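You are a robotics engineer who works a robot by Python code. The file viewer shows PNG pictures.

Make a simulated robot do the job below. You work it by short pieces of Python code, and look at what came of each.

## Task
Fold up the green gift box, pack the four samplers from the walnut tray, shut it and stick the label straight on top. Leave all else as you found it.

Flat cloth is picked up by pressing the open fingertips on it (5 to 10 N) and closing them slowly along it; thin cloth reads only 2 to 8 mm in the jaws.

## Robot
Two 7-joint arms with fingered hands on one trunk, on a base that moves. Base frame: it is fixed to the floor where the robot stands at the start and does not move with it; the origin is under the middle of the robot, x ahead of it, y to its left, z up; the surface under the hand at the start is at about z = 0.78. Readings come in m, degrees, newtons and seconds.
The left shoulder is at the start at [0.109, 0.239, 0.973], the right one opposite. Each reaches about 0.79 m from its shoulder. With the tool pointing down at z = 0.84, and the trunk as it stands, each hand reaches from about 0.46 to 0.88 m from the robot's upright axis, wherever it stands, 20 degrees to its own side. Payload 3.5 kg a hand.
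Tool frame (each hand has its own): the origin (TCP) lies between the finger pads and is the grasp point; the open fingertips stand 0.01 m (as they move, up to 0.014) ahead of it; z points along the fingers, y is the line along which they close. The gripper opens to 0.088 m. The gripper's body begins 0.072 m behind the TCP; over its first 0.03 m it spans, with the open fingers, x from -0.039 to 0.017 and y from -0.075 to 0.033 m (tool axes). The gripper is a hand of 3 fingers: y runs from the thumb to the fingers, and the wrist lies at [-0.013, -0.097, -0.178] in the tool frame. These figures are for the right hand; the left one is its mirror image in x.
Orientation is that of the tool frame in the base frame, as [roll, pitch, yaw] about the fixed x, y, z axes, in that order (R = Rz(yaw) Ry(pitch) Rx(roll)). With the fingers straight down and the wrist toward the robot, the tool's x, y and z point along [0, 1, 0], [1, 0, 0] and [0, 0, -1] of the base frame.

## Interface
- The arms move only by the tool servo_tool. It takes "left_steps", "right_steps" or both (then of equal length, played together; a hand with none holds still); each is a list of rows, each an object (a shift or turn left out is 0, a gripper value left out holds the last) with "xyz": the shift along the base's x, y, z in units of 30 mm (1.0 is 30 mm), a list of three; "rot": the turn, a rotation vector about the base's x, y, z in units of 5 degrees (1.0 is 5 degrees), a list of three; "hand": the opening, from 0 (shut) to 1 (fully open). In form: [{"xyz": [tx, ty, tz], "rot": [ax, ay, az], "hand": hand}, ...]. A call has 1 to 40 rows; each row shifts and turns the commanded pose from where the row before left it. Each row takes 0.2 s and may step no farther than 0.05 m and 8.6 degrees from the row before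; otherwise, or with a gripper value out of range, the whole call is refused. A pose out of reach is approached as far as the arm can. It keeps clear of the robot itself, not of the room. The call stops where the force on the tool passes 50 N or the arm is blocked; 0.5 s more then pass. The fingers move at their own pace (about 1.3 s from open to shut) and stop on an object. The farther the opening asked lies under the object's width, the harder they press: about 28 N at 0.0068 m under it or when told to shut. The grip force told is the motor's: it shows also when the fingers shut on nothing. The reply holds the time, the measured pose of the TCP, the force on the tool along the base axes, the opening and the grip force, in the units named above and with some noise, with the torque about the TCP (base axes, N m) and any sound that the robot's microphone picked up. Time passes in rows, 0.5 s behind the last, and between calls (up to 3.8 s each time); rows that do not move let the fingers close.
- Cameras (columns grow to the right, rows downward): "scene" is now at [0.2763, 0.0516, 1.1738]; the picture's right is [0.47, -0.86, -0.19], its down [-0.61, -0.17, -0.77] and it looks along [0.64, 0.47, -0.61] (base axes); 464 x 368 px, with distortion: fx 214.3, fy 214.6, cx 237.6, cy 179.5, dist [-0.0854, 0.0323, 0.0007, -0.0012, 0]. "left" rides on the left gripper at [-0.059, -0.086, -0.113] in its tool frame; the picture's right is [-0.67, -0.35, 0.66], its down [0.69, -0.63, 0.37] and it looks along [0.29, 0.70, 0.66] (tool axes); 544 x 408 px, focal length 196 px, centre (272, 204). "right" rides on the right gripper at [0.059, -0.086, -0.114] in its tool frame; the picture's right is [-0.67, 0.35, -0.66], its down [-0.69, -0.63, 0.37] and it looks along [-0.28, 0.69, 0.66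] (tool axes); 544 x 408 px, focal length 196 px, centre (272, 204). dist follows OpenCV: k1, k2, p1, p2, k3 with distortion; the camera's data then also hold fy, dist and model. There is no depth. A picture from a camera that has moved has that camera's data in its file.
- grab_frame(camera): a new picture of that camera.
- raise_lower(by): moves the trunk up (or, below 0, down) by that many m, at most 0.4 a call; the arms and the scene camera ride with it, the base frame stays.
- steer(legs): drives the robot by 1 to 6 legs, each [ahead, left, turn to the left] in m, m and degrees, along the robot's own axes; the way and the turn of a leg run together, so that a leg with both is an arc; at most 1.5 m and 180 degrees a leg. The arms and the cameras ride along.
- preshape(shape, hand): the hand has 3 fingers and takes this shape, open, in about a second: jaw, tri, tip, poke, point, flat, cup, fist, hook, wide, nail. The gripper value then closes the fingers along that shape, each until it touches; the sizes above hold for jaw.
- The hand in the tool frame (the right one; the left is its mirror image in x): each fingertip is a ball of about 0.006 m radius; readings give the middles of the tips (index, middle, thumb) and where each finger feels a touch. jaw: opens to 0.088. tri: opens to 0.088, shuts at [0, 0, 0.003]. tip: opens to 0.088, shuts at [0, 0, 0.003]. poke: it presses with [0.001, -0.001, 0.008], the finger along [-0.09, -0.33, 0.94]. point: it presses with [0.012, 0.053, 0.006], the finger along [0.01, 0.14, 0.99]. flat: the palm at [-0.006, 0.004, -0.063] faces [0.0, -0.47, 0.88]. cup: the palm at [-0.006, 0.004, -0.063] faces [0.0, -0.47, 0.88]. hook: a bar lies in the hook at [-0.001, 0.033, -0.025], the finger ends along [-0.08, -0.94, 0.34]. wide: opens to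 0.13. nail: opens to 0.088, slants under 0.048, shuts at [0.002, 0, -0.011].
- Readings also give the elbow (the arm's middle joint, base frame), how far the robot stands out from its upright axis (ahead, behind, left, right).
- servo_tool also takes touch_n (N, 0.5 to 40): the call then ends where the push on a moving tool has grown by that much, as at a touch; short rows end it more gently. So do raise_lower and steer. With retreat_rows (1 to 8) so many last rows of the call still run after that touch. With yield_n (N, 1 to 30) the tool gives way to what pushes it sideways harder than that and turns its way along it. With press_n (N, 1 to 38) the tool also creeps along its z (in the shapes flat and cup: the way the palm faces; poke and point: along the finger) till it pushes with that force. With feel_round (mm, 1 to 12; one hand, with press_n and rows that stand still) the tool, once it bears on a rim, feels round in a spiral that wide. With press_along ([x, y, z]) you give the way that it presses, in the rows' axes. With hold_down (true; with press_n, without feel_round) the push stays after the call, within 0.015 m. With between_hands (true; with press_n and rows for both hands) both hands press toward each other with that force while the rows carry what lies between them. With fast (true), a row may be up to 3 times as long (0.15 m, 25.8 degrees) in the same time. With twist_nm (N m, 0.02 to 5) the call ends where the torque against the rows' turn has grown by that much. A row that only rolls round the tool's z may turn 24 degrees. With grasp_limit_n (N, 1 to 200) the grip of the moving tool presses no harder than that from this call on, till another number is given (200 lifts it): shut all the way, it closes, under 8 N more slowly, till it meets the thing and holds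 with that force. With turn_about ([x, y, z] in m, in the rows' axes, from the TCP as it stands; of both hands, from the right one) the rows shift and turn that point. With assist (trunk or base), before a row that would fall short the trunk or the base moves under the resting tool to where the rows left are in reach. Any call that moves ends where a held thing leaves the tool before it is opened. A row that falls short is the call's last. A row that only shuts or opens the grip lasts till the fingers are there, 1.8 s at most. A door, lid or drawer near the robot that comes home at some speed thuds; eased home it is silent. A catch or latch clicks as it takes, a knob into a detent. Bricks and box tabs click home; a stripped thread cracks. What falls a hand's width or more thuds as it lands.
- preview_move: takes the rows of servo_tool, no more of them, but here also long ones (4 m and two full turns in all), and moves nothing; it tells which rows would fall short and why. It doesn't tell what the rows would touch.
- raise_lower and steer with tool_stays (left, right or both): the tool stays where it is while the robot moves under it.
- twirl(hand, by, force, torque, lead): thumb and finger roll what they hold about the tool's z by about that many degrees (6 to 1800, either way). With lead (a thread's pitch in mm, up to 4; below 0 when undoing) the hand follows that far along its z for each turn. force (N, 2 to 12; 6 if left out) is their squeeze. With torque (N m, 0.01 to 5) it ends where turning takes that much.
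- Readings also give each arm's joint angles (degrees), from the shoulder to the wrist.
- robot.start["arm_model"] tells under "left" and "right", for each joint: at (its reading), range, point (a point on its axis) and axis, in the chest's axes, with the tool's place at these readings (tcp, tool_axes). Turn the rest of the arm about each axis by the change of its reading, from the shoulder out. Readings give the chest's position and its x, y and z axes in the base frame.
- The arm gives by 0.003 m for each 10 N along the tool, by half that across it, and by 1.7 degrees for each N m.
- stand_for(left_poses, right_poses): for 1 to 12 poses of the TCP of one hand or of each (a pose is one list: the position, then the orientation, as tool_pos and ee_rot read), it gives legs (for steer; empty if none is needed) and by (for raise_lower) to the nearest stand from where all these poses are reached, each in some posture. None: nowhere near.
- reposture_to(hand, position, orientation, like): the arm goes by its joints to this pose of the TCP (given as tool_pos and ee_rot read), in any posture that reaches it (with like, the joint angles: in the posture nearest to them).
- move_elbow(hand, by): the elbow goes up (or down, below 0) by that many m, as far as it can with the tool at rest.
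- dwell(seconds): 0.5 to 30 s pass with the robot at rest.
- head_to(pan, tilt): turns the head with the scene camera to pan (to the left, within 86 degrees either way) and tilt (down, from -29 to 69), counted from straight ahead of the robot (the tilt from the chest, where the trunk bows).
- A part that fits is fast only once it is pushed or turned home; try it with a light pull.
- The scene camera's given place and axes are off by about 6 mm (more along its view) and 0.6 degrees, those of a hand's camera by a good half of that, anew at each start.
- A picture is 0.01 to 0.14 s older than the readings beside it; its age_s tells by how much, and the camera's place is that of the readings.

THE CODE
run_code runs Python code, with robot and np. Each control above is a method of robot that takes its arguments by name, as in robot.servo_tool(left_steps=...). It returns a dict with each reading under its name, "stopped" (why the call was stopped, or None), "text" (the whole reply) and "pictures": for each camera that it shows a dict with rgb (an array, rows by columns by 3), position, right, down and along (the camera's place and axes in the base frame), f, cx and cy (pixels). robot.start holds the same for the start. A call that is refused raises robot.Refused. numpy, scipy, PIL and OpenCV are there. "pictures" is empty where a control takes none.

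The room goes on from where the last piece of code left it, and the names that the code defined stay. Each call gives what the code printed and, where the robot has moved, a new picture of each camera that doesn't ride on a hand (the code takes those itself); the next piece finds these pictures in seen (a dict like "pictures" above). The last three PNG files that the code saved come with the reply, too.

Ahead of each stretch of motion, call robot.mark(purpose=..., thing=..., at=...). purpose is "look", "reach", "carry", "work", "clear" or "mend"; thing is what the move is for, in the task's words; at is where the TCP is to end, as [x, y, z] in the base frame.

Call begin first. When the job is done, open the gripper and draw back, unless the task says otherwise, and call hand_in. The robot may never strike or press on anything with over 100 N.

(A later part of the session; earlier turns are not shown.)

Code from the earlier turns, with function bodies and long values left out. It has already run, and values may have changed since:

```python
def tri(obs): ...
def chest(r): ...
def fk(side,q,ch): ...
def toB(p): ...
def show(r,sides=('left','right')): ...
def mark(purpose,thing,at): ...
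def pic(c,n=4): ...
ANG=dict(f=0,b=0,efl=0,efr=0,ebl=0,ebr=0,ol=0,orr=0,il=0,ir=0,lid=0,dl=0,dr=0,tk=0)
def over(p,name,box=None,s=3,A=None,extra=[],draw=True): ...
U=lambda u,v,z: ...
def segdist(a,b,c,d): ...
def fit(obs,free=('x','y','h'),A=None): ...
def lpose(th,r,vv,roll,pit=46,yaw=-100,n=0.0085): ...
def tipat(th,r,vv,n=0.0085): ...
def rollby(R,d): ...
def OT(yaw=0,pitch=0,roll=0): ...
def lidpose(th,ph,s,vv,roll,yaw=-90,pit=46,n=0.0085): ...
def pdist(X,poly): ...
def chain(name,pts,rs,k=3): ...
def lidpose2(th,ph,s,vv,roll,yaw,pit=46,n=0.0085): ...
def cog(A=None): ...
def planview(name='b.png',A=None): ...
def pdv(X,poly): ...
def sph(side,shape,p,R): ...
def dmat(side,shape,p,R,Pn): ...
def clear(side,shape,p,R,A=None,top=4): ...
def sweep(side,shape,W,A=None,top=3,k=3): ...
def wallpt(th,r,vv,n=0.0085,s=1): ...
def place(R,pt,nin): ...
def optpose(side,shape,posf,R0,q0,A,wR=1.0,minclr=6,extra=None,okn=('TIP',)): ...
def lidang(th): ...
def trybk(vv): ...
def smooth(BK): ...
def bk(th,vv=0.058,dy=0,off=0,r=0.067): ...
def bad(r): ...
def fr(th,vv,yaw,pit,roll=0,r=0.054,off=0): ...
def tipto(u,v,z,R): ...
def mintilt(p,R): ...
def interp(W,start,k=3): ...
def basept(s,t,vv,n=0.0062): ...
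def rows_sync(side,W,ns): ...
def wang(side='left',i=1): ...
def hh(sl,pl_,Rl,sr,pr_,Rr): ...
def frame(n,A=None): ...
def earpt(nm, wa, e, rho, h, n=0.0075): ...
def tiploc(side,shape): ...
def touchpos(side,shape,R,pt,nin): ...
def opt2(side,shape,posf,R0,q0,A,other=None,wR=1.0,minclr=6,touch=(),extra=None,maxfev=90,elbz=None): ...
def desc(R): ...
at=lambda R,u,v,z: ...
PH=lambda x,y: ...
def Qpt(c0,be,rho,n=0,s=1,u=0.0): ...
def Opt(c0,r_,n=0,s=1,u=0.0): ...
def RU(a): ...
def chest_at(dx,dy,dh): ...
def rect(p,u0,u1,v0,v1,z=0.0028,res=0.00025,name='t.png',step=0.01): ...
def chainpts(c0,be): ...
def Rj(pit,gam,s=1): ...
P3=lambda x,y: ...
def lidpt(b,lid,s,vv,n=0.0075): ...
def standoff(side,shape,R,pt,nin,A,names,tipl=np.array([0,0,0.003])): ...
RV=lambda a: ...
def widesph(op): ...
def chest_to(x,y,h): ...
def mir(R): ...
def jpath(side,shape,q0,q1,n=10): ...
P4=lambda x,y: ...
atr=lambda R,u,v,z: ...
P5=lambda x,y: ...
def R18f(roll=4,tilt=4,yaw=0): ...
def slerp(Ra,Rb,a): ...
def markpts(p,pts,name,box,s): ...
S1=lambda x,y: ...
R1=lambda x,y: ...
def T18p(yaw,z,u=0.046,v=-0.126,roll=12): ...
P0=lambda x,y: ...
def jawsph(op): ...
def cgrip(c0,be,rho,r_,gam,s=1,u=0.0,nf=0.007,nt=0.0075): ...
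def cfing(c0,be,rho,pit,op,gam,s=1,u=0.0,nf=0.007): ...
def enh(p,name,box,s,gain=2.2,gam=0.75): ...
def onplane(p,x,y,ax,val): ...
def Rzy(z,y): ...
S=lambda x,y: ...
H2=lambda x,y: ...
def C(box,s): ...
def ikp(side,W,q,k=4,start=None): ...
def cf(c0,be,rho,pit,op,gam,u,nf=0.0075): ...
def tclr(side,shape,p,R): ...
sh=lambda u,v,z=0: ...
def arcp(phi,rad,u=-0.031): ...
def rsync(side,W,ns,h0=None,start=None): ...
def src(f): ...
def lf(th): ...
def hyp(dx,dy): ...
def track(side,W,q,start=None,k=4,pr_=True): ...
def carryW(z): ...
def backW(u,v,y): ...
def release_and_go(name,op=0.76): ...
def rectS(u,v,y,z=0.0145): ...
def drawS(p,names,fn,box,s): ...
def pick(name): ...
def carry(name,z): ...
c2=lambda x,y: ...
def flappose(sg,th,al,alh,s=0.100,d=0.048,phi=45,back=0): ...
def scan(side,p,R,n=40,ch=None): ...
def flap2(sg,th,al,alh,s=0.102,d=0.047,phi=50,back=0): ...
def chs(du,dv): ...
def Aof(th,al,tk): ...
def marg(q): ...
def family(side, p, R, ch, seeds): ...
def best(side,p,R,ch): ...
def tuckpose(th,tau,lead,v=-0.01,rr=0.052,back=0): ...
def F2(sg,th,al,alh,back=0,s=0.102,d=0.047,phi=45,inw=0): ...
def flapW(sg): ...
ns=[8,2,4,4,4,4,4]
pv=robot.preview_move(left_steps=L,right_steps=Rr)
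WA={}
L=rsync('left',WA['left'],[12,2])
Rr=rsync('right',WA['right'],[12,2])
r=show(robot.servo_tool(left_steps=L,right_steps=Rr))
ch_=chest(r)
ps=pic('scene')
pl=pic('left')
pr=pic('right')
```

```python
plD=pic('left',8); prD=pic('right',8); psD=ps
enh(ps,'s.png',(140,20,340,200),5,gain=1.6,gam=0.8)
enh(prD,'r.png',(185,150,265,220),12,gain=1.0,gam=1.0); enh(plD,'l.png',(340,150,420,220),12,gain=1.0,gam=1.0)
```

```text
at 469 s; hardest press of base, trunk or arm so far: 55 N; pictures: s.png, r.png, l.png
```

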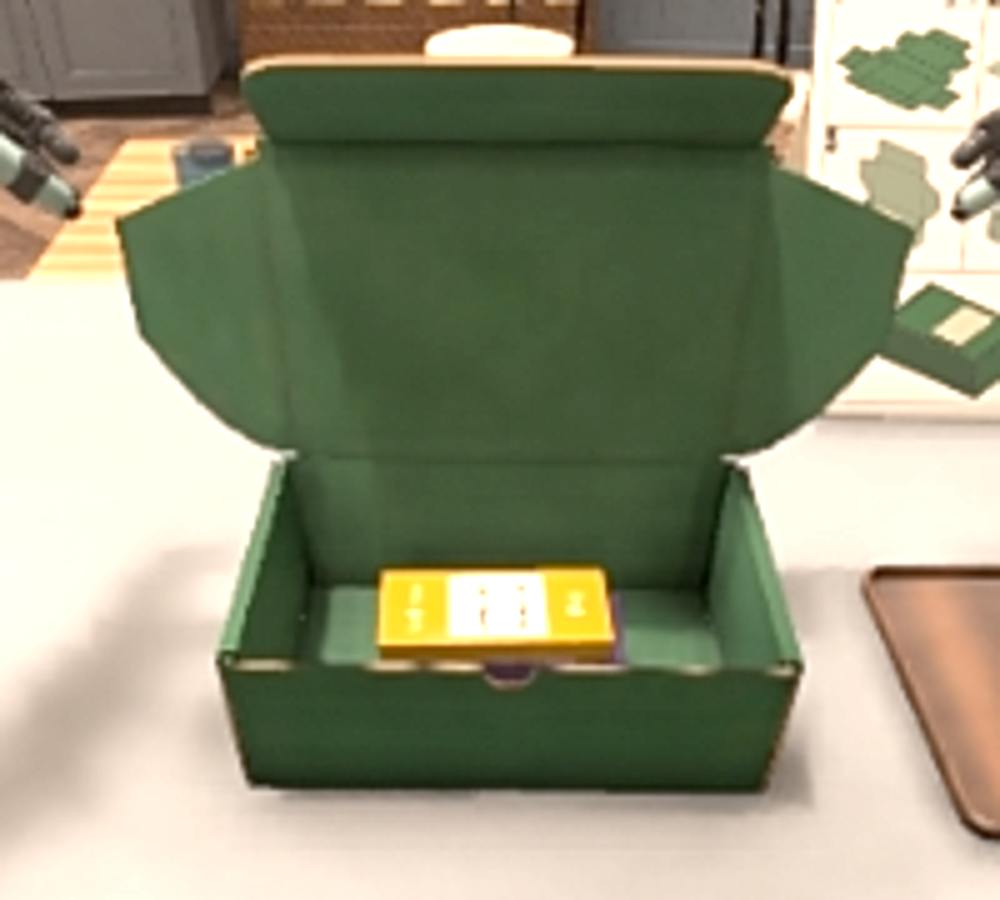

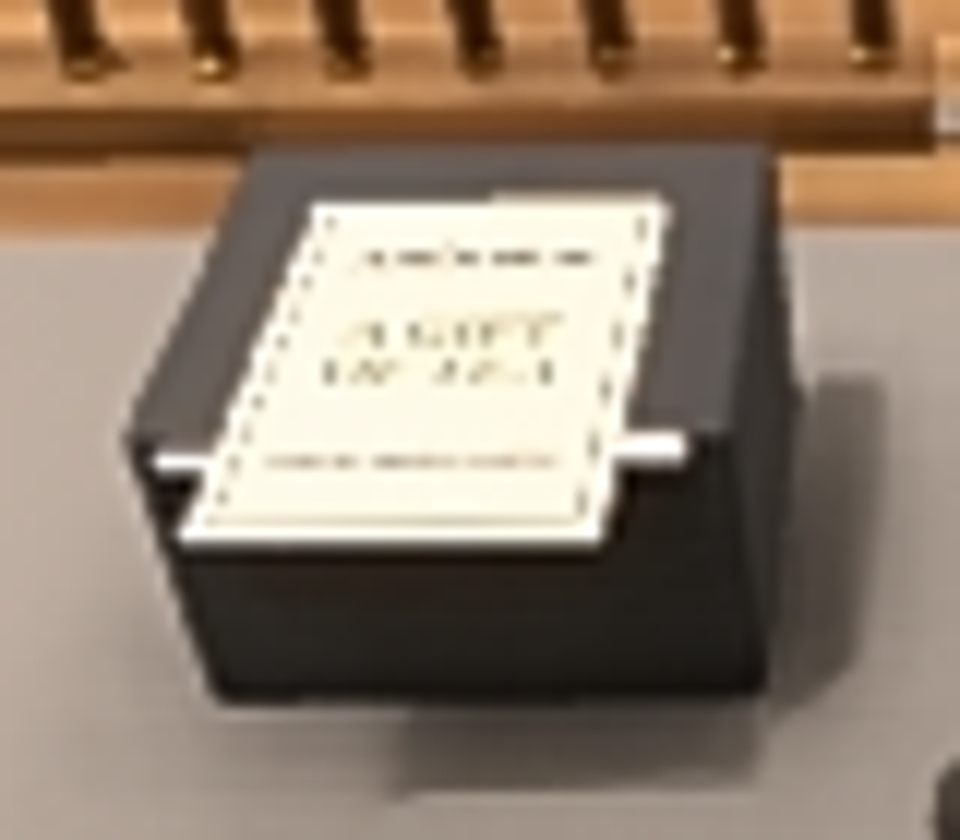

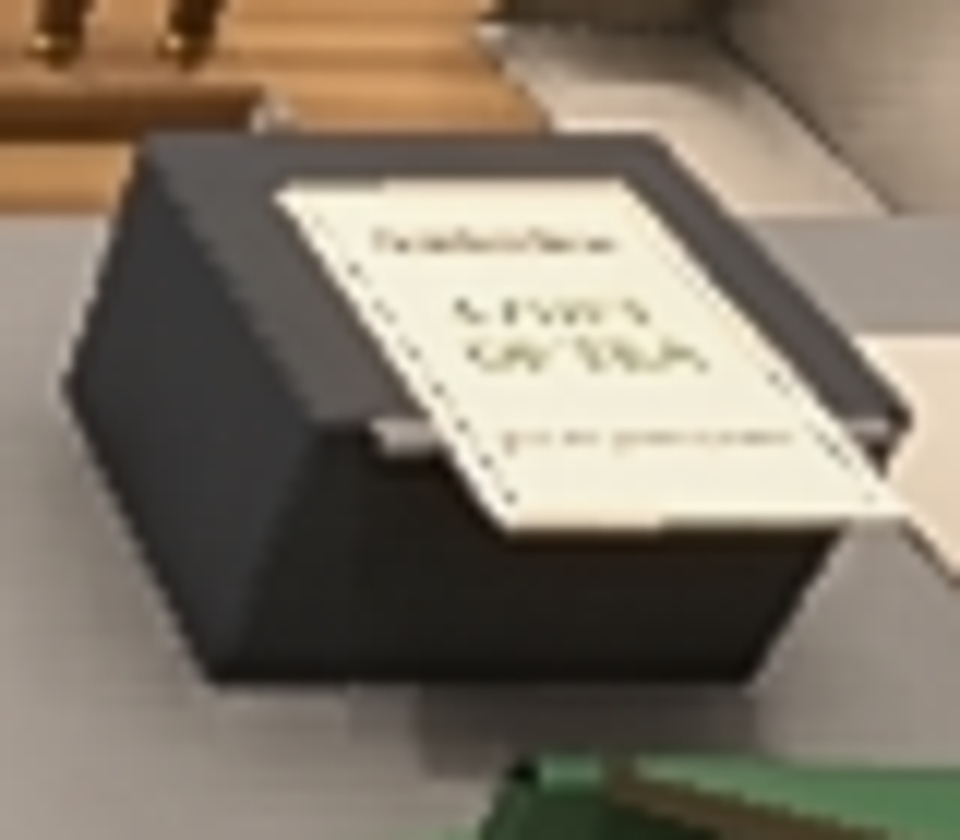

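```python
cs=C((140,20,340,200),5); cR=C((185,150,265,220),12); cL=C((340,150,420,220),12)
def T(n,*o):
    X,res=tri(list(o)); print(n,np.round(toB(X)*1000,1),np.round(res,1).tolist()); return X
T('flapL',(ps,*cs(117,223)),(pl,*c2(593,477)))
T('flapR',(ps,*cs(913,232)),(pr,*c2(502,497)))
T('lidTL',(ps,*cs(260,145)),(pl,*c2(767,430)))
T('lidTR',(ps,*cs(772,148)),(pr,*c2(328,445)))
LAB={}
for n,a,b in [('FL',(177,543),(512,532)),('FR',(600,545),(912,520)),('BL',(315,203),(272,186)),('BR',(668,198),(622,180)),('dFL',(125,437),(318,420)),('dFR',(728,430),(912,415)),('dBL',(255,148),(145,135)),('dBR',(773,145),(660,135)),('footL',(222,700),(212,685)),('footR',(765,695),(750,682)),('barL',(152,462),(380,440)),('barR',(685,448),(888,432))]:
    LAB[n]=T(n,(prD,*cR(*a)),(plD,*cL(*b)))
```

```text
flapL [ 88.4 177.4 193.9] [[-0.0, 0.0], [0.1, -0.1]]
flapR [  85.2 -181.1  192.5] [[0.2, 0.1], [-0.4, -0.3]]
lidTL [ 87.9 107.5 225.7] [[0.1, -0.2], [-0.4, 0.4]]
lidTR [  87.7 -110.8  225.6] [[-0.1, -0.2], [0.4, 0.5]]
FL [304.3 -41.6  74.7] [[0.0, 1.0], [0.0, -1.0]]
FR [ 308.1 -117.8   72.6] [[0.0, 0.2], [0.0, -0.2]]
BL [423.1 -39.   74.4] [[0.0, 0.5], [0.0, -0.5]]
BR [ 424.3 -116.5   74.9] [[0.0, 0.3], [0.0, -0.3]]
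dFL [341.2 -20.5  71.8] [[0.0, 0.7], [0.0, -0.7]]
dFR [ 343.2 -137.7   71.6] [[0.0, 0.5], [0.0, -0.5]]
dBL [448.2 -19.2  73. ] [[0.1, 0.7], [0.1, -0.7]]
dBR [ 448.7 -137.2   72.9] [[0.0, 0.6], [0.1, -0.6]]
footL [342.3 -21.5   0.4] [[0.0, 0.6], [-0.0, -0.6]]
footR [ 343.5 -138.4    0.2] [[0.0, 0.5], [-0.0, -0.5]]
barL [332.2 -28.7  73.2] [[0.0, 0.5], [0.0, -0.5]]
barR [ 337.6 -129.9   71.6] [[0.0, 0.5], [0.0, -0.5]]
at 469 s; hardest press of base, trunk or arm so far: 55 N; pictures: none, as the robot has not moved
```

```python
F=[q for q in family('left',*F2(1,0,0,20),ch_,[r['left_joint angles']]) if q[5]<0]
F.sort(key=lambda q:fk('left',q,ch_)[2][3][2])
for zt in (0.07,0.12,0.19):
    q=min(F,key=lambda q:abs(toB(fk('left',q,ch_)[2][3])[2]-zt)); print(zt,np.round(q),np.round(toB(fk('left',q,ch_)[2][3])*1000))
    track('left',flapW(1)[2:],q,start=F2(1,0,0,20),k=6)
```

```text
0.07 [  89.   16.   21.   72.   51. -105.   74.] [-265.  232.  101.]
   l [ 57. 149. 181.] [  85   10   18   86   38 -113   91] e0.000 elbB [-277.  206.   72.] wrB [-100.  203.  298.]
   l [ 36. 131. 180.] [  83    3   12   94   22 -117  106] e0.000 elbB [-292.  174.   53.] wrB [-133.  144.  290.]
   l [ 20. 108. 173.] [  79   -2    3   97    6 -115  120] e0.000 elbB [-311.  151.   32.] wrB [-159.   83.  266.]
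   l [ -9. 108. 147.] [ 62   6 -13 110  -8 -95 130] e0.000 elbB [-356.  211.  -38.] wrB [-209.   83.  173.]
   l [-27. 108. 112.] [ 50  15 -25 109 -36 -75 153] e0.000 elbB [-397.  265.  -70.] wrB [-223.   83.   68.]
0.12 [  97.    3.   44.   73.   32. -108.   60.] [-267.  167.  120.]
   l [ 57. 149. 181.] [  93   -5   38   87   18 -109   72] e0.000 elbB [-287.  131.   92.] wrB [-100.  203.  298.]
   l [ 36. 131. 180.] [  89  -12   30   94    1 -106   85] e0.000 elbB [-312.  100.   70.] wrB [-133.  144.  290.]
   l [ 20. 108. 173.] [  83  -18   20   97  -16 -100   99] e0.000 elbB [-341.   78.   44.] wrB [-159.   83.  266.]
   l [ -9. 108. 147.] [ 60 -16   3 110 -25 -76 104] e0.000 elbB [-398.  114.  -41.] wrB [-209.   83.  173.]
   l [-27. 108. 112.] [ 44  -9  -8 108 -53 -48 129] e0.000 elbB [-451.  162.  -88.] wrB [-223.   83.   68.]
0.19 [116.  -7.  80.  73.   0. -99.  34.] [-280.  102.  191.]
   l [ 57. 149. 181.] [114 -18  75  87 -11 -93  43] e0.000 elbB [-309.   55.  169.] wrB [-100.  203.  298.]
   l [ 36. 131. 180.] [ 96 -21  45  95 -12 -97  72] e0.000 elbB [-327.   58.   97.] wrB [-133.  144.  290.]
   l [ 20. 108. 173.] [ 84 -21  24  97 -20 -97  96] e0.000 elbB [-346.   66.   49.] wrB [-159.   83.  266.]
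   l [ -9. 108. 147.] [ 60 -19   6 110 -27 -72 100] e0.000 elbB [-405.   99.  -36.] wrB [-209.   83.  173.]
   l [-27. 108. 112.] [ 43 -13  -5 108 -55 -43 124] e0.000 elbB [-459.  142.  -85.] wrB [-223.   83.   68.]
at 469 s; hardest press of base, trunk or arm so far: 55 N; pictures: none, as the robot has not moved
```

```python
Fo=[q for q in F if q[2]<12]
for zt in (0.105,0.13,0.16):
    q=min(Fo,key=lambda q:abs(toB(fk('left',q,ch_)[2][3])[2]-zt)); print(zt,np.round(q),np.round(toB(fk('left',q,ch_)[2][3])*1000))
    track('left',flapW(1)[2:],q,start=F2(1,0,0,20),k=6)
```

```text
0.105 [ 87.  26.   6.  72.  62. -99.  81.] [-268.  280.  105.]
   l [ 57. 149. 181.] [  83   23    3   86   51 -110  104] e0.000 elbB [-275.  268.   79.] wrB [-100.  204.  298.]
   l [ 36. 131. 180.] [  82   16   -1   94   38 -120  122] e0.000 elbB [-281.  235.   61.] wrB [-133.  144.  290.]
   l [ 20. 108. 173.] [  80   10   -8   97   23 -124  136] e0.000 elbB [-292.  204.   43.] wrB [-159.   83.  266.]
   l [ -9. 108. 147.] [  66   19  -23  110    5 -106  147] e0.000 elbB [-330.  268.  -11.] wrB [-209.   83.  173.]
   l [-27. 108. 112.] [ 57  27 -37 109 -24 -90 168] e0.000 elbB [-363.  312.  -33.] wrB [-223.   83.   68.]
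0.13 [ 87.  37. -10.  72.  71. -90.  87.] [-273.  325.  125.]
   l [ 57. 149. 181.] [  84   37  -13   86   62 -102  113] e0.000 elbB [-278.  326.  109.] wrB [-100.  204.  298.]
   l [ 36. 131. 180.] [  84   32  -17   94   53 -118  137] e0.000 elbB [-275.  300.   95.] wrB [-133.  144.  290.]
   l [ 20. 108. 173.] [  83   24  -21   97   41 -130  155] e0.000 elbB [-276.  262.   74.] wrB [-159.   83.  266.]
   l [ -9. 108. 147.] [  72   32  -35  111   19 -114  165] e0.000 elbB [-307.  315.   36.] wrB [-209.   83.  173.]
   l [-27. 108. 112.] [ 59  29 -39 109 -22 -93 170] e0.000 elbB [-358.  318.  -26.] wrB [-223.   83.   68.]
0.16 [ 91.  47. -26.  72.  79. -79.  90.] [-281.  360.  157.]
   l [ 57. 149. 181.] [ 90  49 -31  86  69 -91 120] e0.000 elbB [-286.  368.  153.] wrB [-100.  204.  298.]
   l [ 36. 131. 180.] [  91   46  -35   94   64 -109  148] e0.000 elbB [-277.  349.  150.] wrB [-133.  144.  290.]
   l [ 20. 108. 173.] [  90   37  -37   98   57 -128  170] e0.000 elbB [-268.  310.  128.] wrB [-159.   83.  266.]
   l [ -9. 108. 147.] [  75   35  -39  111   23 -116  170] e0.000 elbB [-302.  326.   52.] wrB [-209.   83.  173.]
   l [-27. 108. 112.] [ 59  29 -39 109 -22 -93 170] e0.000 elbB [-358.  318.  -26.] wrB [-223.   83.   68.]
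at 469 s; hardest press of base, trunk or arm so far: 55 N; pictures: none, as the robot has not moved
```

```python
mark('reach','gift box dust flaps',F2(-1,0,0,20)[0])
r=show(robot.move_elbow(hand='left',by=-0.10),('left',))
r=show(robot.move_elbow(hand='right',by=-0.06),('right',))
L=rsync('left',[F2(1,0,0,20)+(0.28,)],[3]); Rr=rsync('right',[F2(-1,0,0,20)+(0.28,)],[3])
r=show(robot.servo_tool(left_steps=L,right_steps=Rr)); ch_=chest(r)
ps=pic('scene'); pl=pic('left'); pr=pic('right')
over(pr,'r.png',s=2,A=ANG); over(pl,'l.png',s=2,A=ANG)
```

```text
t 470.3 stopped: None
  left box [ 64.3 191.3 222.6] F [ 0.4  0.  -0.7] open 0.0384 grip 0.2 q [89.4, 37.9, -1.0, 73.6, 75.4, -102.0, 87.1] elb [0.2292, 0.4822, 0.921]
  | hardest press of base, trunk or arm so far: 55 N
  | stops so far: 2, the hardest at 51 N
t 471.5 stopped: None
  right box [  65.1 -194.3  223.2] F [-0.3  1.1 -0.1] open 0.0396 grip 0.0 q [88.9, 38.6, -0.2, 73.9, 75.4, -102.2, 87.1] elb [0.3566, -0.1696, 0.9217]
  | hardest press of base, trunk or arm so far: 55 N
  | stops so far: 2, the hardest at 51 N
t 473.3 stopped: None
  left box [ 81.8 157.3 179.8] F [0.3 0.  0.2] open 0.0247 grip 0.0 q [86.6, 33.6, -3.9, 73.0, 68.2, -94.0, 85.8] elb [0.2327, 0.4651, 0.8995]
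  right box [  80.2 -155.1  181.9] F [ 0.2  0.1 -0.1] open 0.0231 grip 0.1 q [86.4, 33.9, -3.5, 73.6, 68.4, -95.0, 86.3] elb [0.3579, -0.1488, 0.8966]
  | left joints allow a turn about the tool's z of: [80.0, -60.0]
  | right joints allow a turn about the tool's z of: [60.0, -80.0]
  | hardest press of base, trunk or arm so far: 55 N
  | stops so far: 2, the hardest at 51 N
at 473 s; hardest press of base, trunk or arm so far: 55 N; pictures: scene, r.png, l.png
```

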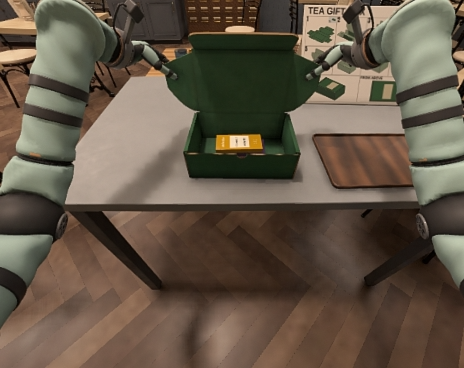

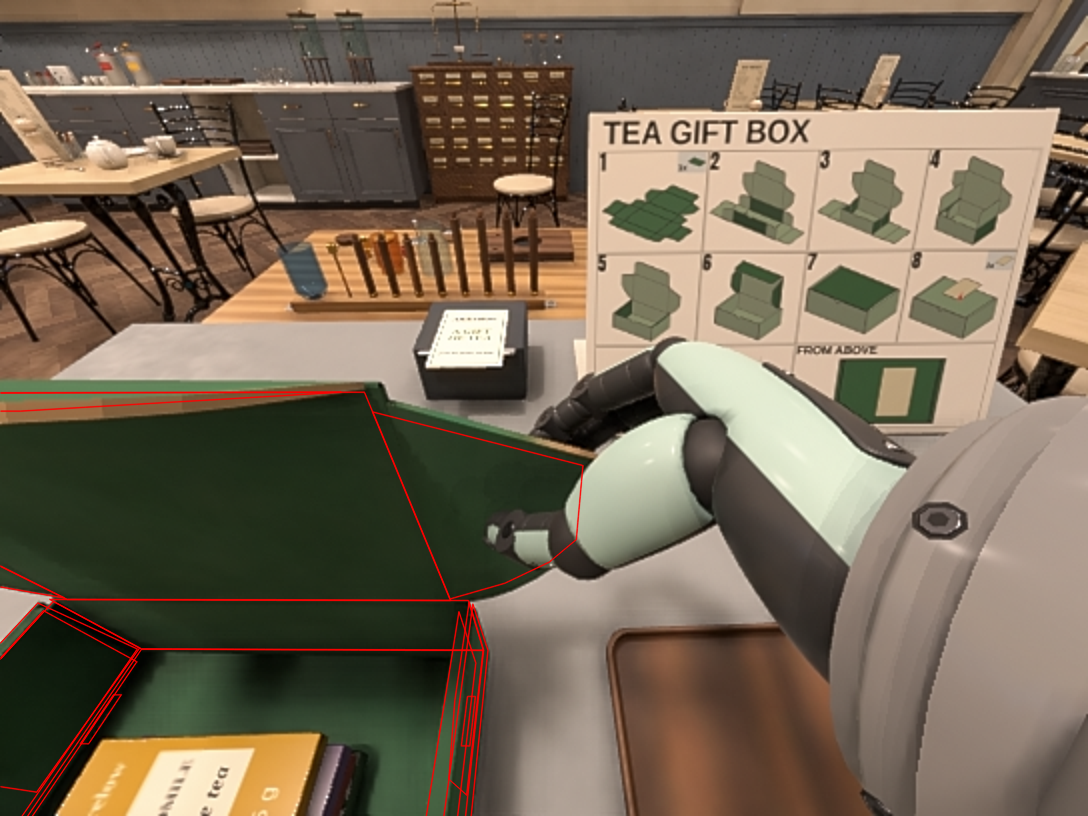

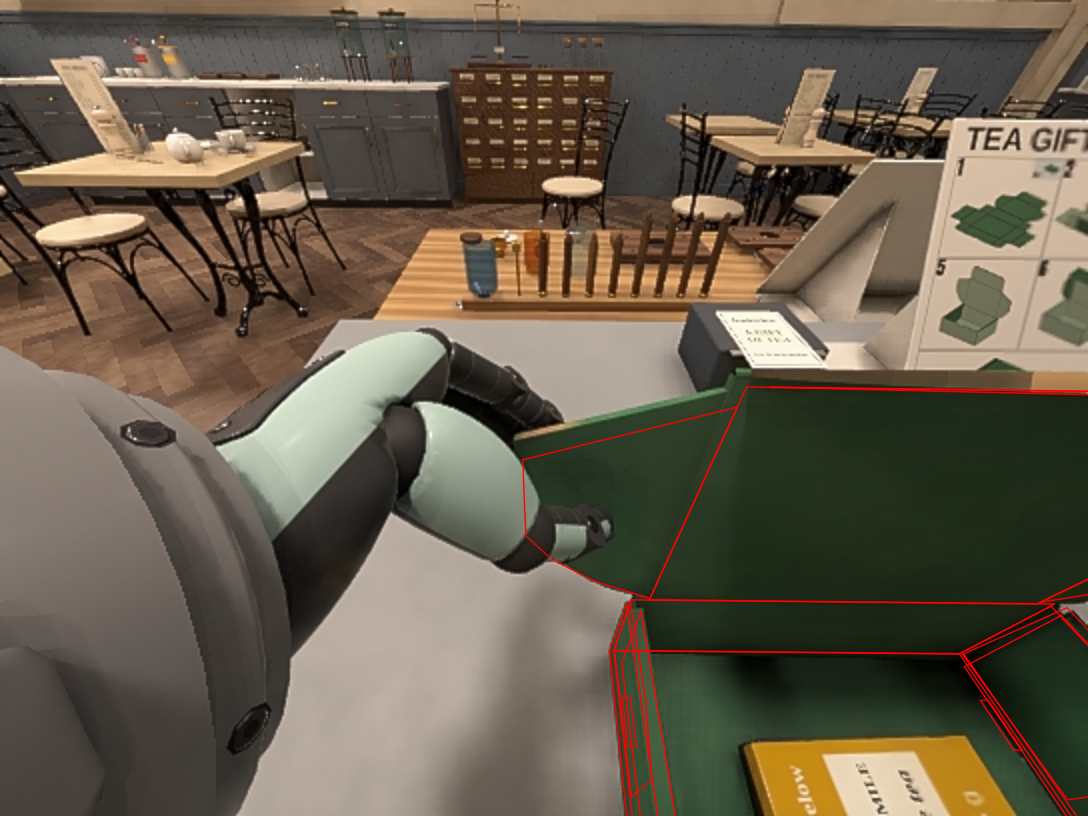

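```python
prD2=pr
r=show(robot.servo_tool(left_steps=[{'hand':0.0}]*2,right_steps=[{'hand':0.0}]*2,grasp_limit_n=20))
ok=all(r[s+'_grip_force']>12 and 0.001<r[s+'_opening']<0.009 for s in ('left','right')); print(ok)
if ok:
    mark('work','gift box dust flaps',F2(-1,8,90,63)[0])
    Wf=lambda sg:[F2(sg,-1,18,28,inw=0.003),F2(sg,0,45,42,inw=0.003)]
    r=show(robot.servo_tool(left_steps=rsync('left',Wf(1),[3,3]),right_steps=rsync('right',Wf(-1),[3,3])))
ps=pic('scene'); pl=pic('left'); pr=pic('right'); A=Aof(0,45,52)
over(pr,'r.png',s=2,A=A); over(ps,'s.png',box=(140,20,340,200),s=5,A=A)
```

```text
t 475.3 stopped: None
  left box [ 80.6 155.9 181.4] F [-0.2 -2.2  0. ] open 0.0 grip 19.8 q [86.7, 33.5, -3.9, 73.0, 68.3, -94.1, 85.8] elb [0.2357, 0.4636, 0.8975]
  right box [  80.  -154.3  181.7] F [-0.4  1.9  0.2] open 0.0002 grip 20.2 q [86.4, 33.8, -3.5, 73.6, 68.4, -94.9, 86.2] elb [0.3531, -0.1493, 0.8957]
  | left_mean force: [0.28, -0.38, 0.23]
  | left_touch: [[-0.0042, 0.0001, 0.0029], [0.0099, 0.0041, 0.0015], [-0.0009, -0.0016, 0.0025]]
  | right_mean force: [-0.2, 0.61, 0.06]
  | right_touch: [[0.0052, 0.0002, 0.0021], [-0.0105, 0.0036, 0.0025], [0.0002, -0.0028, 0.0026]]
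  | left joints allow a turn about the tool's z of: [80.0, -60.0]
  | right joints allow a turn about the tool's z of: [60.0, -80.0]
  | hardest press of base, trunk or arm so far: 55 N
  | stops so far: 2, the hardest at 51 N
False
at 475 s; hardest press of base, trunk or arm so far: 55 N; pictures: scene, r.png, s.png
```

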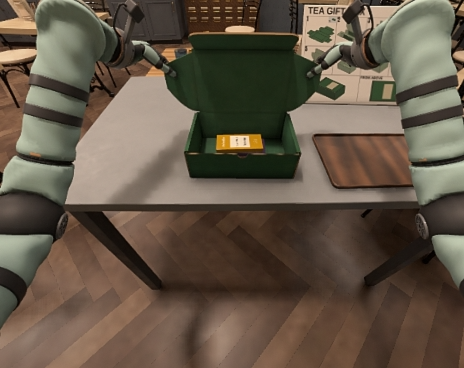

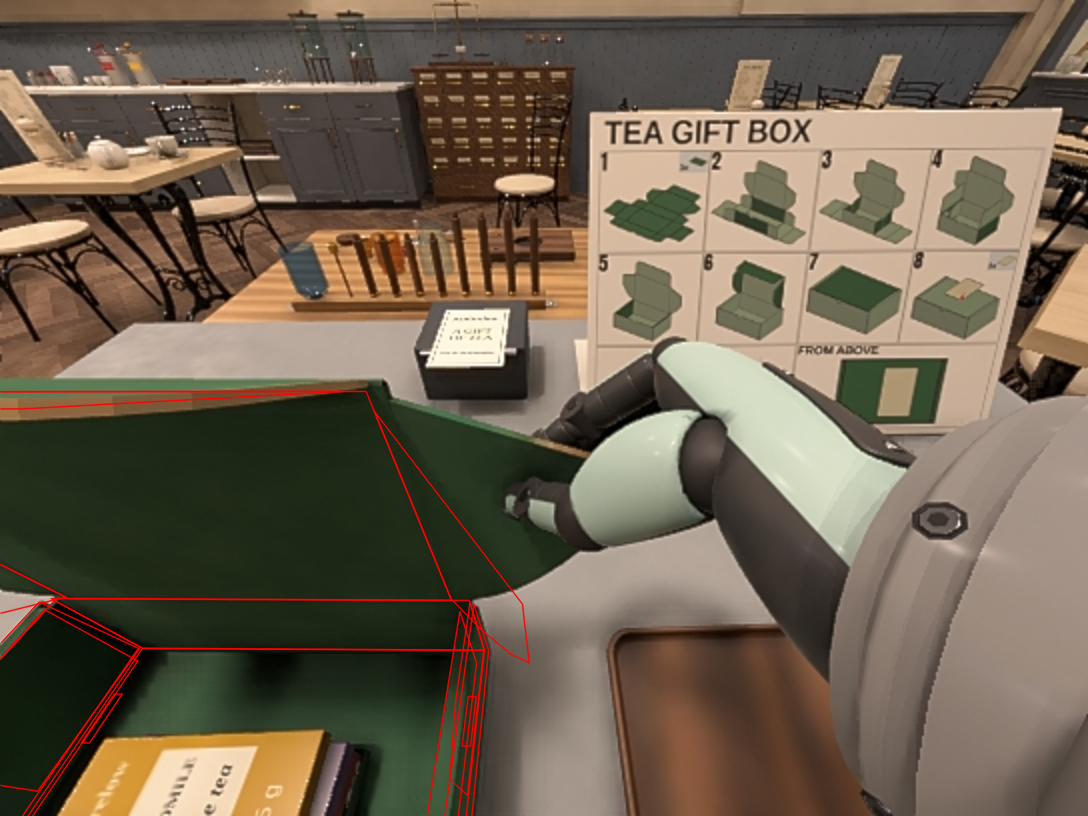

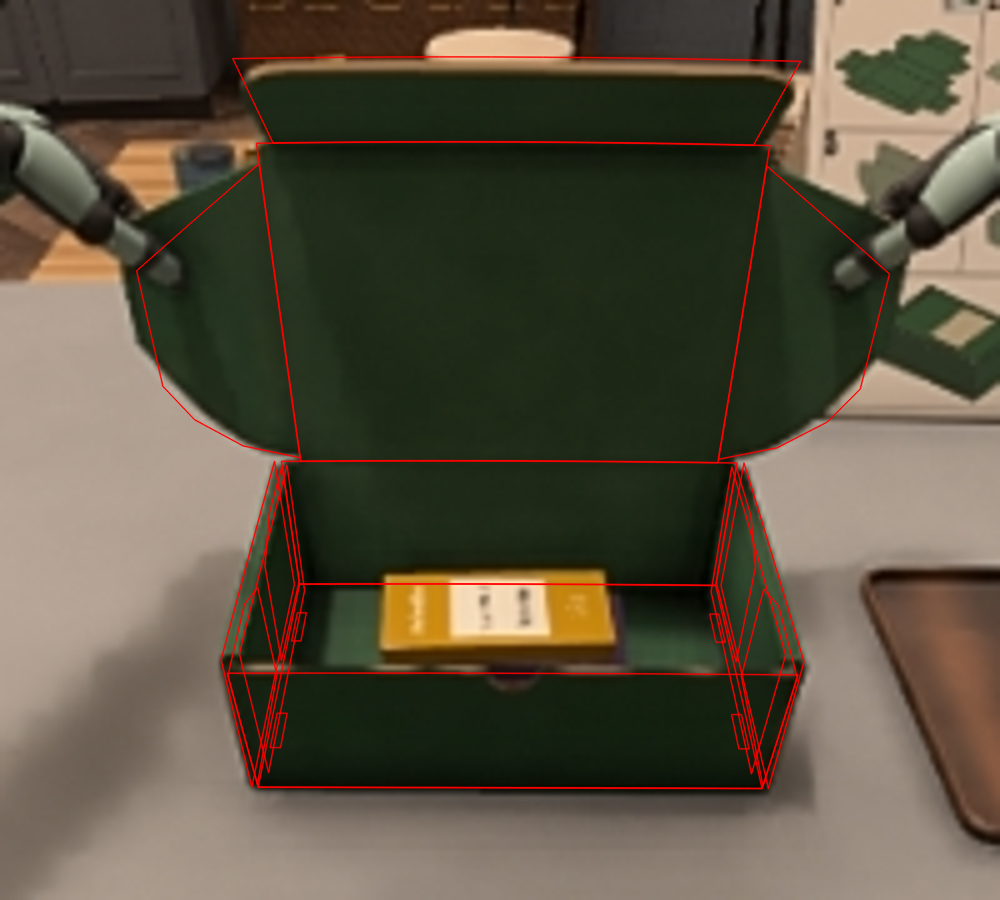

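```python
mark('work','gift box dust flaps',F2(-1,8,90,63)[0])
Wf=lambda sg:[F2(sg,-2,18,28,inw=0.003),F2(sg,-1,45,42,inw=0.003)]
r=show(robot.servo_tool(left_steps=rsync('left',Wf(1),[3,3]),right_steps=rsync('right',Wf(-1),[3,3])))
ps=pic('scene'); pl=pic('left'); pr=pic('right'); A=Aof(-1,45,52)
over(pr,'r.png',s=2,A=A); over(ps,'s.png',box=(140,20,340,200),s=5,A=A)
```

```text
t 477.0 stopped: None
  left box [ 48.5 142.2 183.5] F [0.9 6.  0.1] open 0.0 grip 19.7 q [84.3, 29.2, -9.2, 89.4, 54.9, -114.3, 122.0] elb [0.237, 0.4417, 0.874]
  right box [  49.6 -142.9  182.6] F [ 0.5 -6.8  0.8] open 0.0002 grip 20.0 q [83.9, 29.8, -8.5, 89.9, 55.6, -114.4, 121.4] elb [0.35, -0.1318, 0.8778]
  | left_touch: [[-0.0059, 0.0027, 0.0046], [0.0085, 0.0022, 0.0015], [0.0002, 0.0002, 0.002]]
  | right_touch: [[0.0038, 0.001, 0.0022], [-0.0093, 0.0036, 0.0034], [-0.002, -0.0003, 0.0022]]
  | left joints allow a turn about the tool's z of: [150.0, -80.0]
  | right joints allow a turn about the tool's z of: [80.0, -150.0]
  | hardest press of base, trunk or arm so far: 55 N
  | stops so far: 2, the hardest at 51 N
at 477 s; hardest press of base, trunk or arm so far: 55 N; pictures: scene, r.png, s.png
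```

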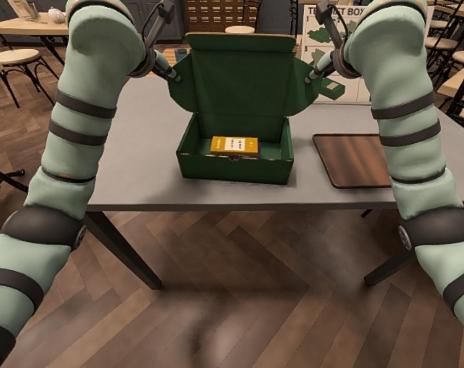

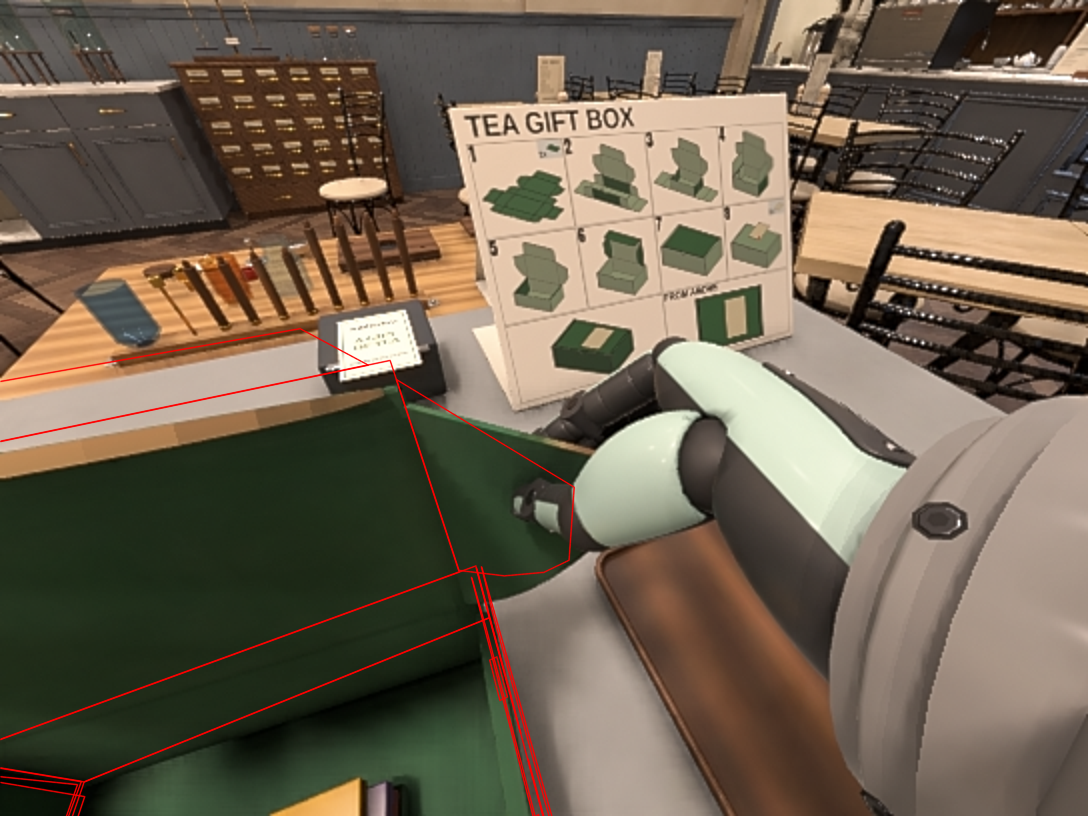

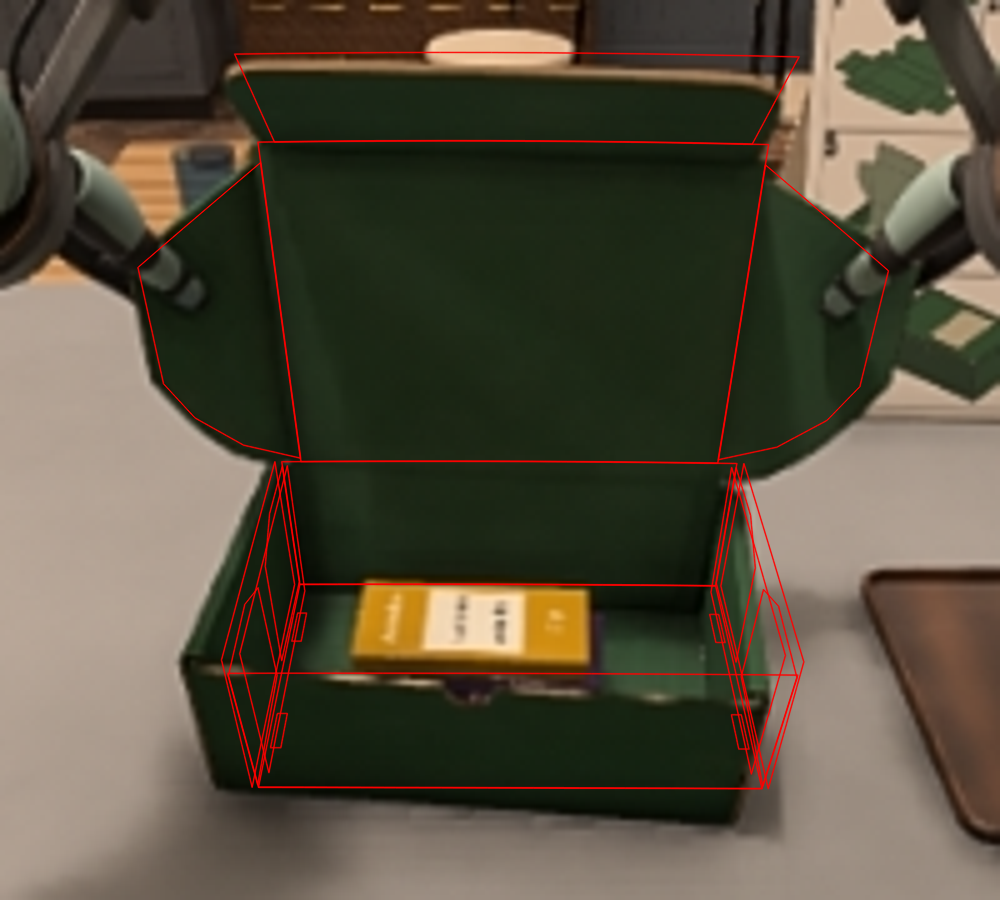

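```python
Wf=lambda sg:[F2(sg,0,75,57,inw=0.003)]
r=show(robot.servo_tool(left_steps=rsync('left',Wf(1),[4]),right_steps=rsync('right',Wf(-1),[4])))
print(r['left_wrist_torque'],r['right_wrist_torque'])
ps=pic('scene'); pl=pic('left'); pr=pic('right'); A=Aof(0,75,52)
over(pr,'r.png',s=2,A=A); over(pl,'l.png',s=2,A=A); over(ps,'s.png',box=(140,20,340,200),s=5,A=A)
```

```text
t 478.4 stopped: None
  left box [ 35.1 117.9 180.8] F [-0.6  8.5  3.5] open 0.0 grip 20.0 q [86.2, 20.0, -11.6, 90.5, 44.9, -129.9, 141.2] elb [0.2492, 0.3951, 0.8722]
  right box [  33.2 -116.3  180.8] F [-1.1 -6.7  0.7] open 0.0002 grip 20.2 q [85.3, 20.6, -11.4, 92.0, 45.0, -130.2, 141.3] elb [0.3443, -0.0794, 0.8678]
  | left_touch: [[-0.007, 0.0043, 0.0061], [0.006, 0.0015, 0.0055], [-0.0018, -0.0006, 0.0002]]
  | right_touch: [[0.0074, 0.0027, 0.0034], [-0.0099, -0.0009, 0.004], [0.0029, -0.0019, 0.0013]]
  | left joints allow a turn about the tool's z of: [100.0, -50.0]
  | right joints allow a turn about the tool's z of: [50.0, -100.0]
  | hardest press of base, trunk or arm so far: 55 N
  | stops so far: 2, the hardest at 51 N
[0.04, -0.09, 0.24] [-0.1, -0.07, -0.07]
at 478 s; hardest press of base, trunk or arm so far: 55 N; pictures: scene, r.png, l.png, s.png
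```

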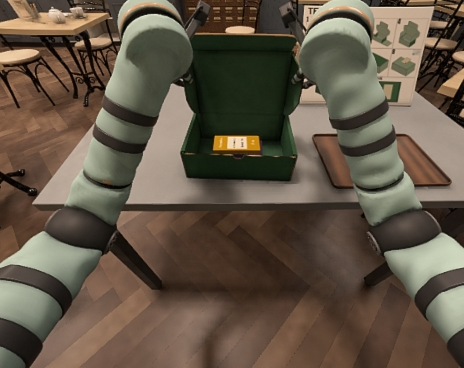

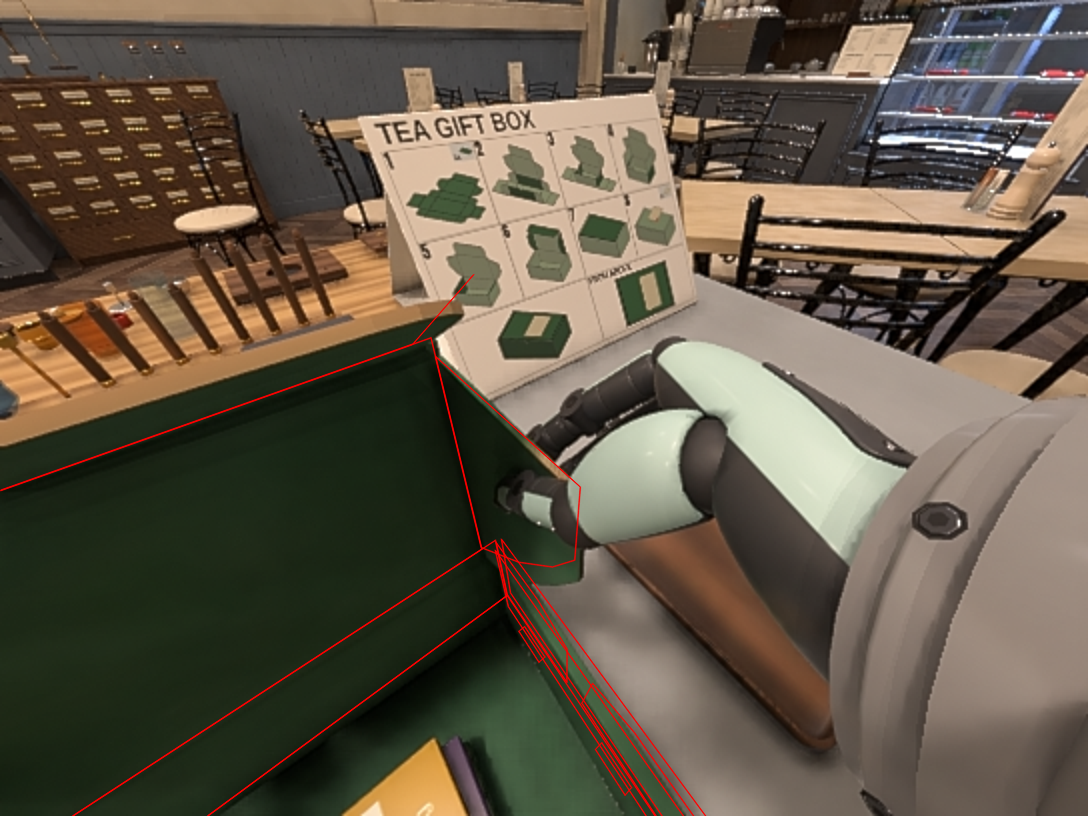

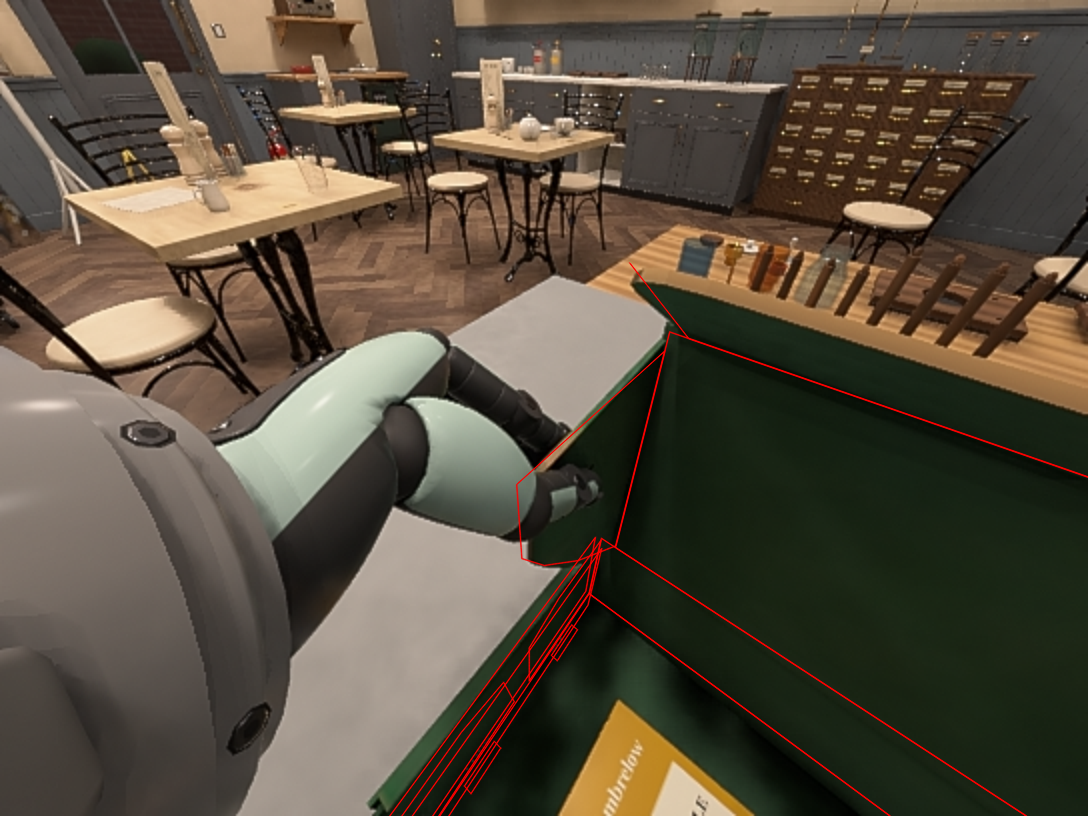

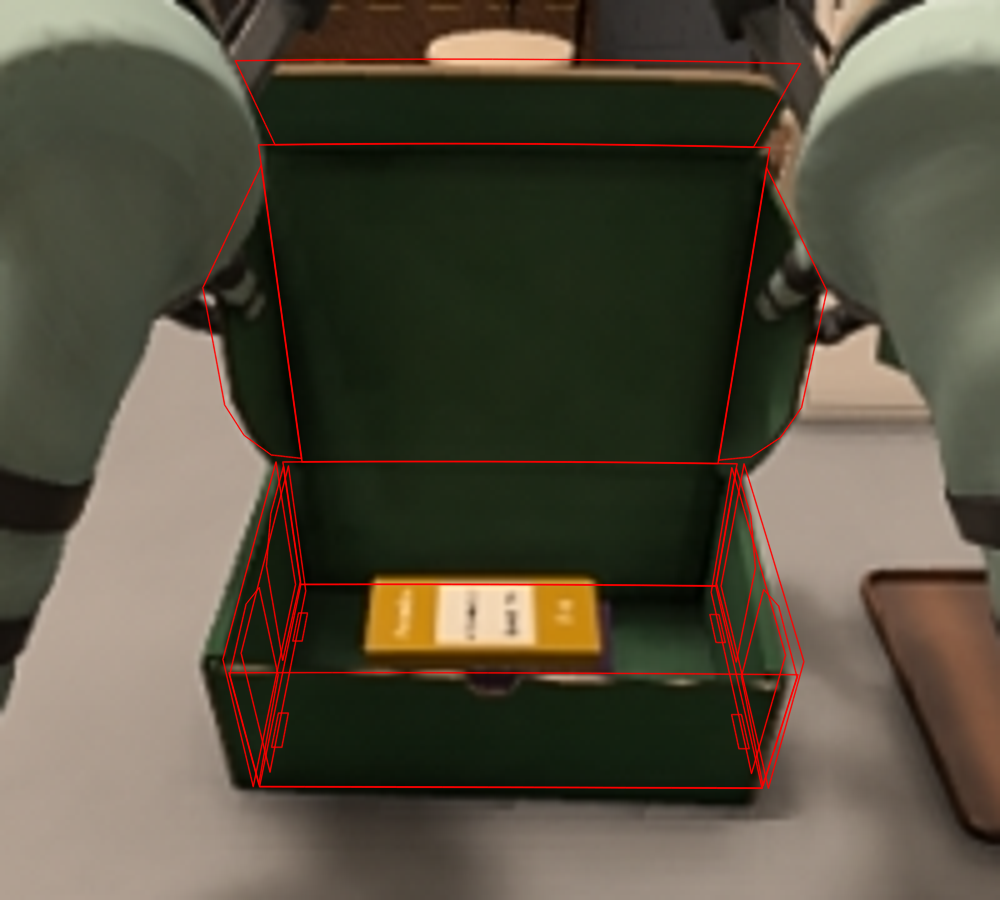

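```python
Wf=lambda sg:[F2(sg,3,90,63,inw=0.002),F2(sg,15,91,64,inw=0.002)]
r=show(robot.servo_tool(left_steps=rsync('left',Wf(1),[2,3]),right_steps=rsync('right',Wf(-1),[2,3])))
print(r['left_wrist_torque'],r['right_wrist_torque'])
ps=pic('scene'); pl=pic('left'); pr=pic('right'); A=Aof(15,91,52)
enh(pr,'r.png',(130,120,400,408),3,gain=2,gam=0.7); enh(pl,'l.png',(140,120,410,408),3,gain=2,gam=0.7); over(ps,'s.png',box=(140,20,340,200),s=5,A=A)
```

```text
t 479.9 stopped: None
  left box [  8.8 106.  166.3] F [ 0.5 11.6  3.4] open 0.0 grip 20.0 q [77.1, 20.1, -21.2, 102.9, 27.0, -124.2, 151.9] elb [0.2225, 0.4027, 0.8207]
  right box [   7.5 -106.9  167.3] F [ -2.6 -10.4   3.1] open 0.0003 grip 20.1 q [77.2, 21.5, -21.2, 103.7, 29.3, -125.8, 152.9] elb [0.3263, -0.099, 0.8235]
  | left_touch: [[-0.0068, 0.007, 0.0064], [0.0058, 0.0028, 0.0066], [-0.0008, -0.0014, -0.0001]]
  | right_touch: [[0.0052, 0.0046, 0.0052], [-0.006, 0.0018, 0.0083], [0.0034, -0.0013, -0.0002]]
  | left joints allow a turn about the tool's z of: [360.0, -50.0]
  | right joints allow a turn about the tool's z of: [50.0, -360.0]
  | hardest press of base, trunk or arm so far: 55 N
  | stops so far: 2, the hardest at 51 N
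[0.03, -0.02, 0.52] [-0.18, -0.01, -0.41]
at 480 s; hardest press of base, trunk or arm so far: 55 N; pictures: scene, r.png, l.png, s.png
```

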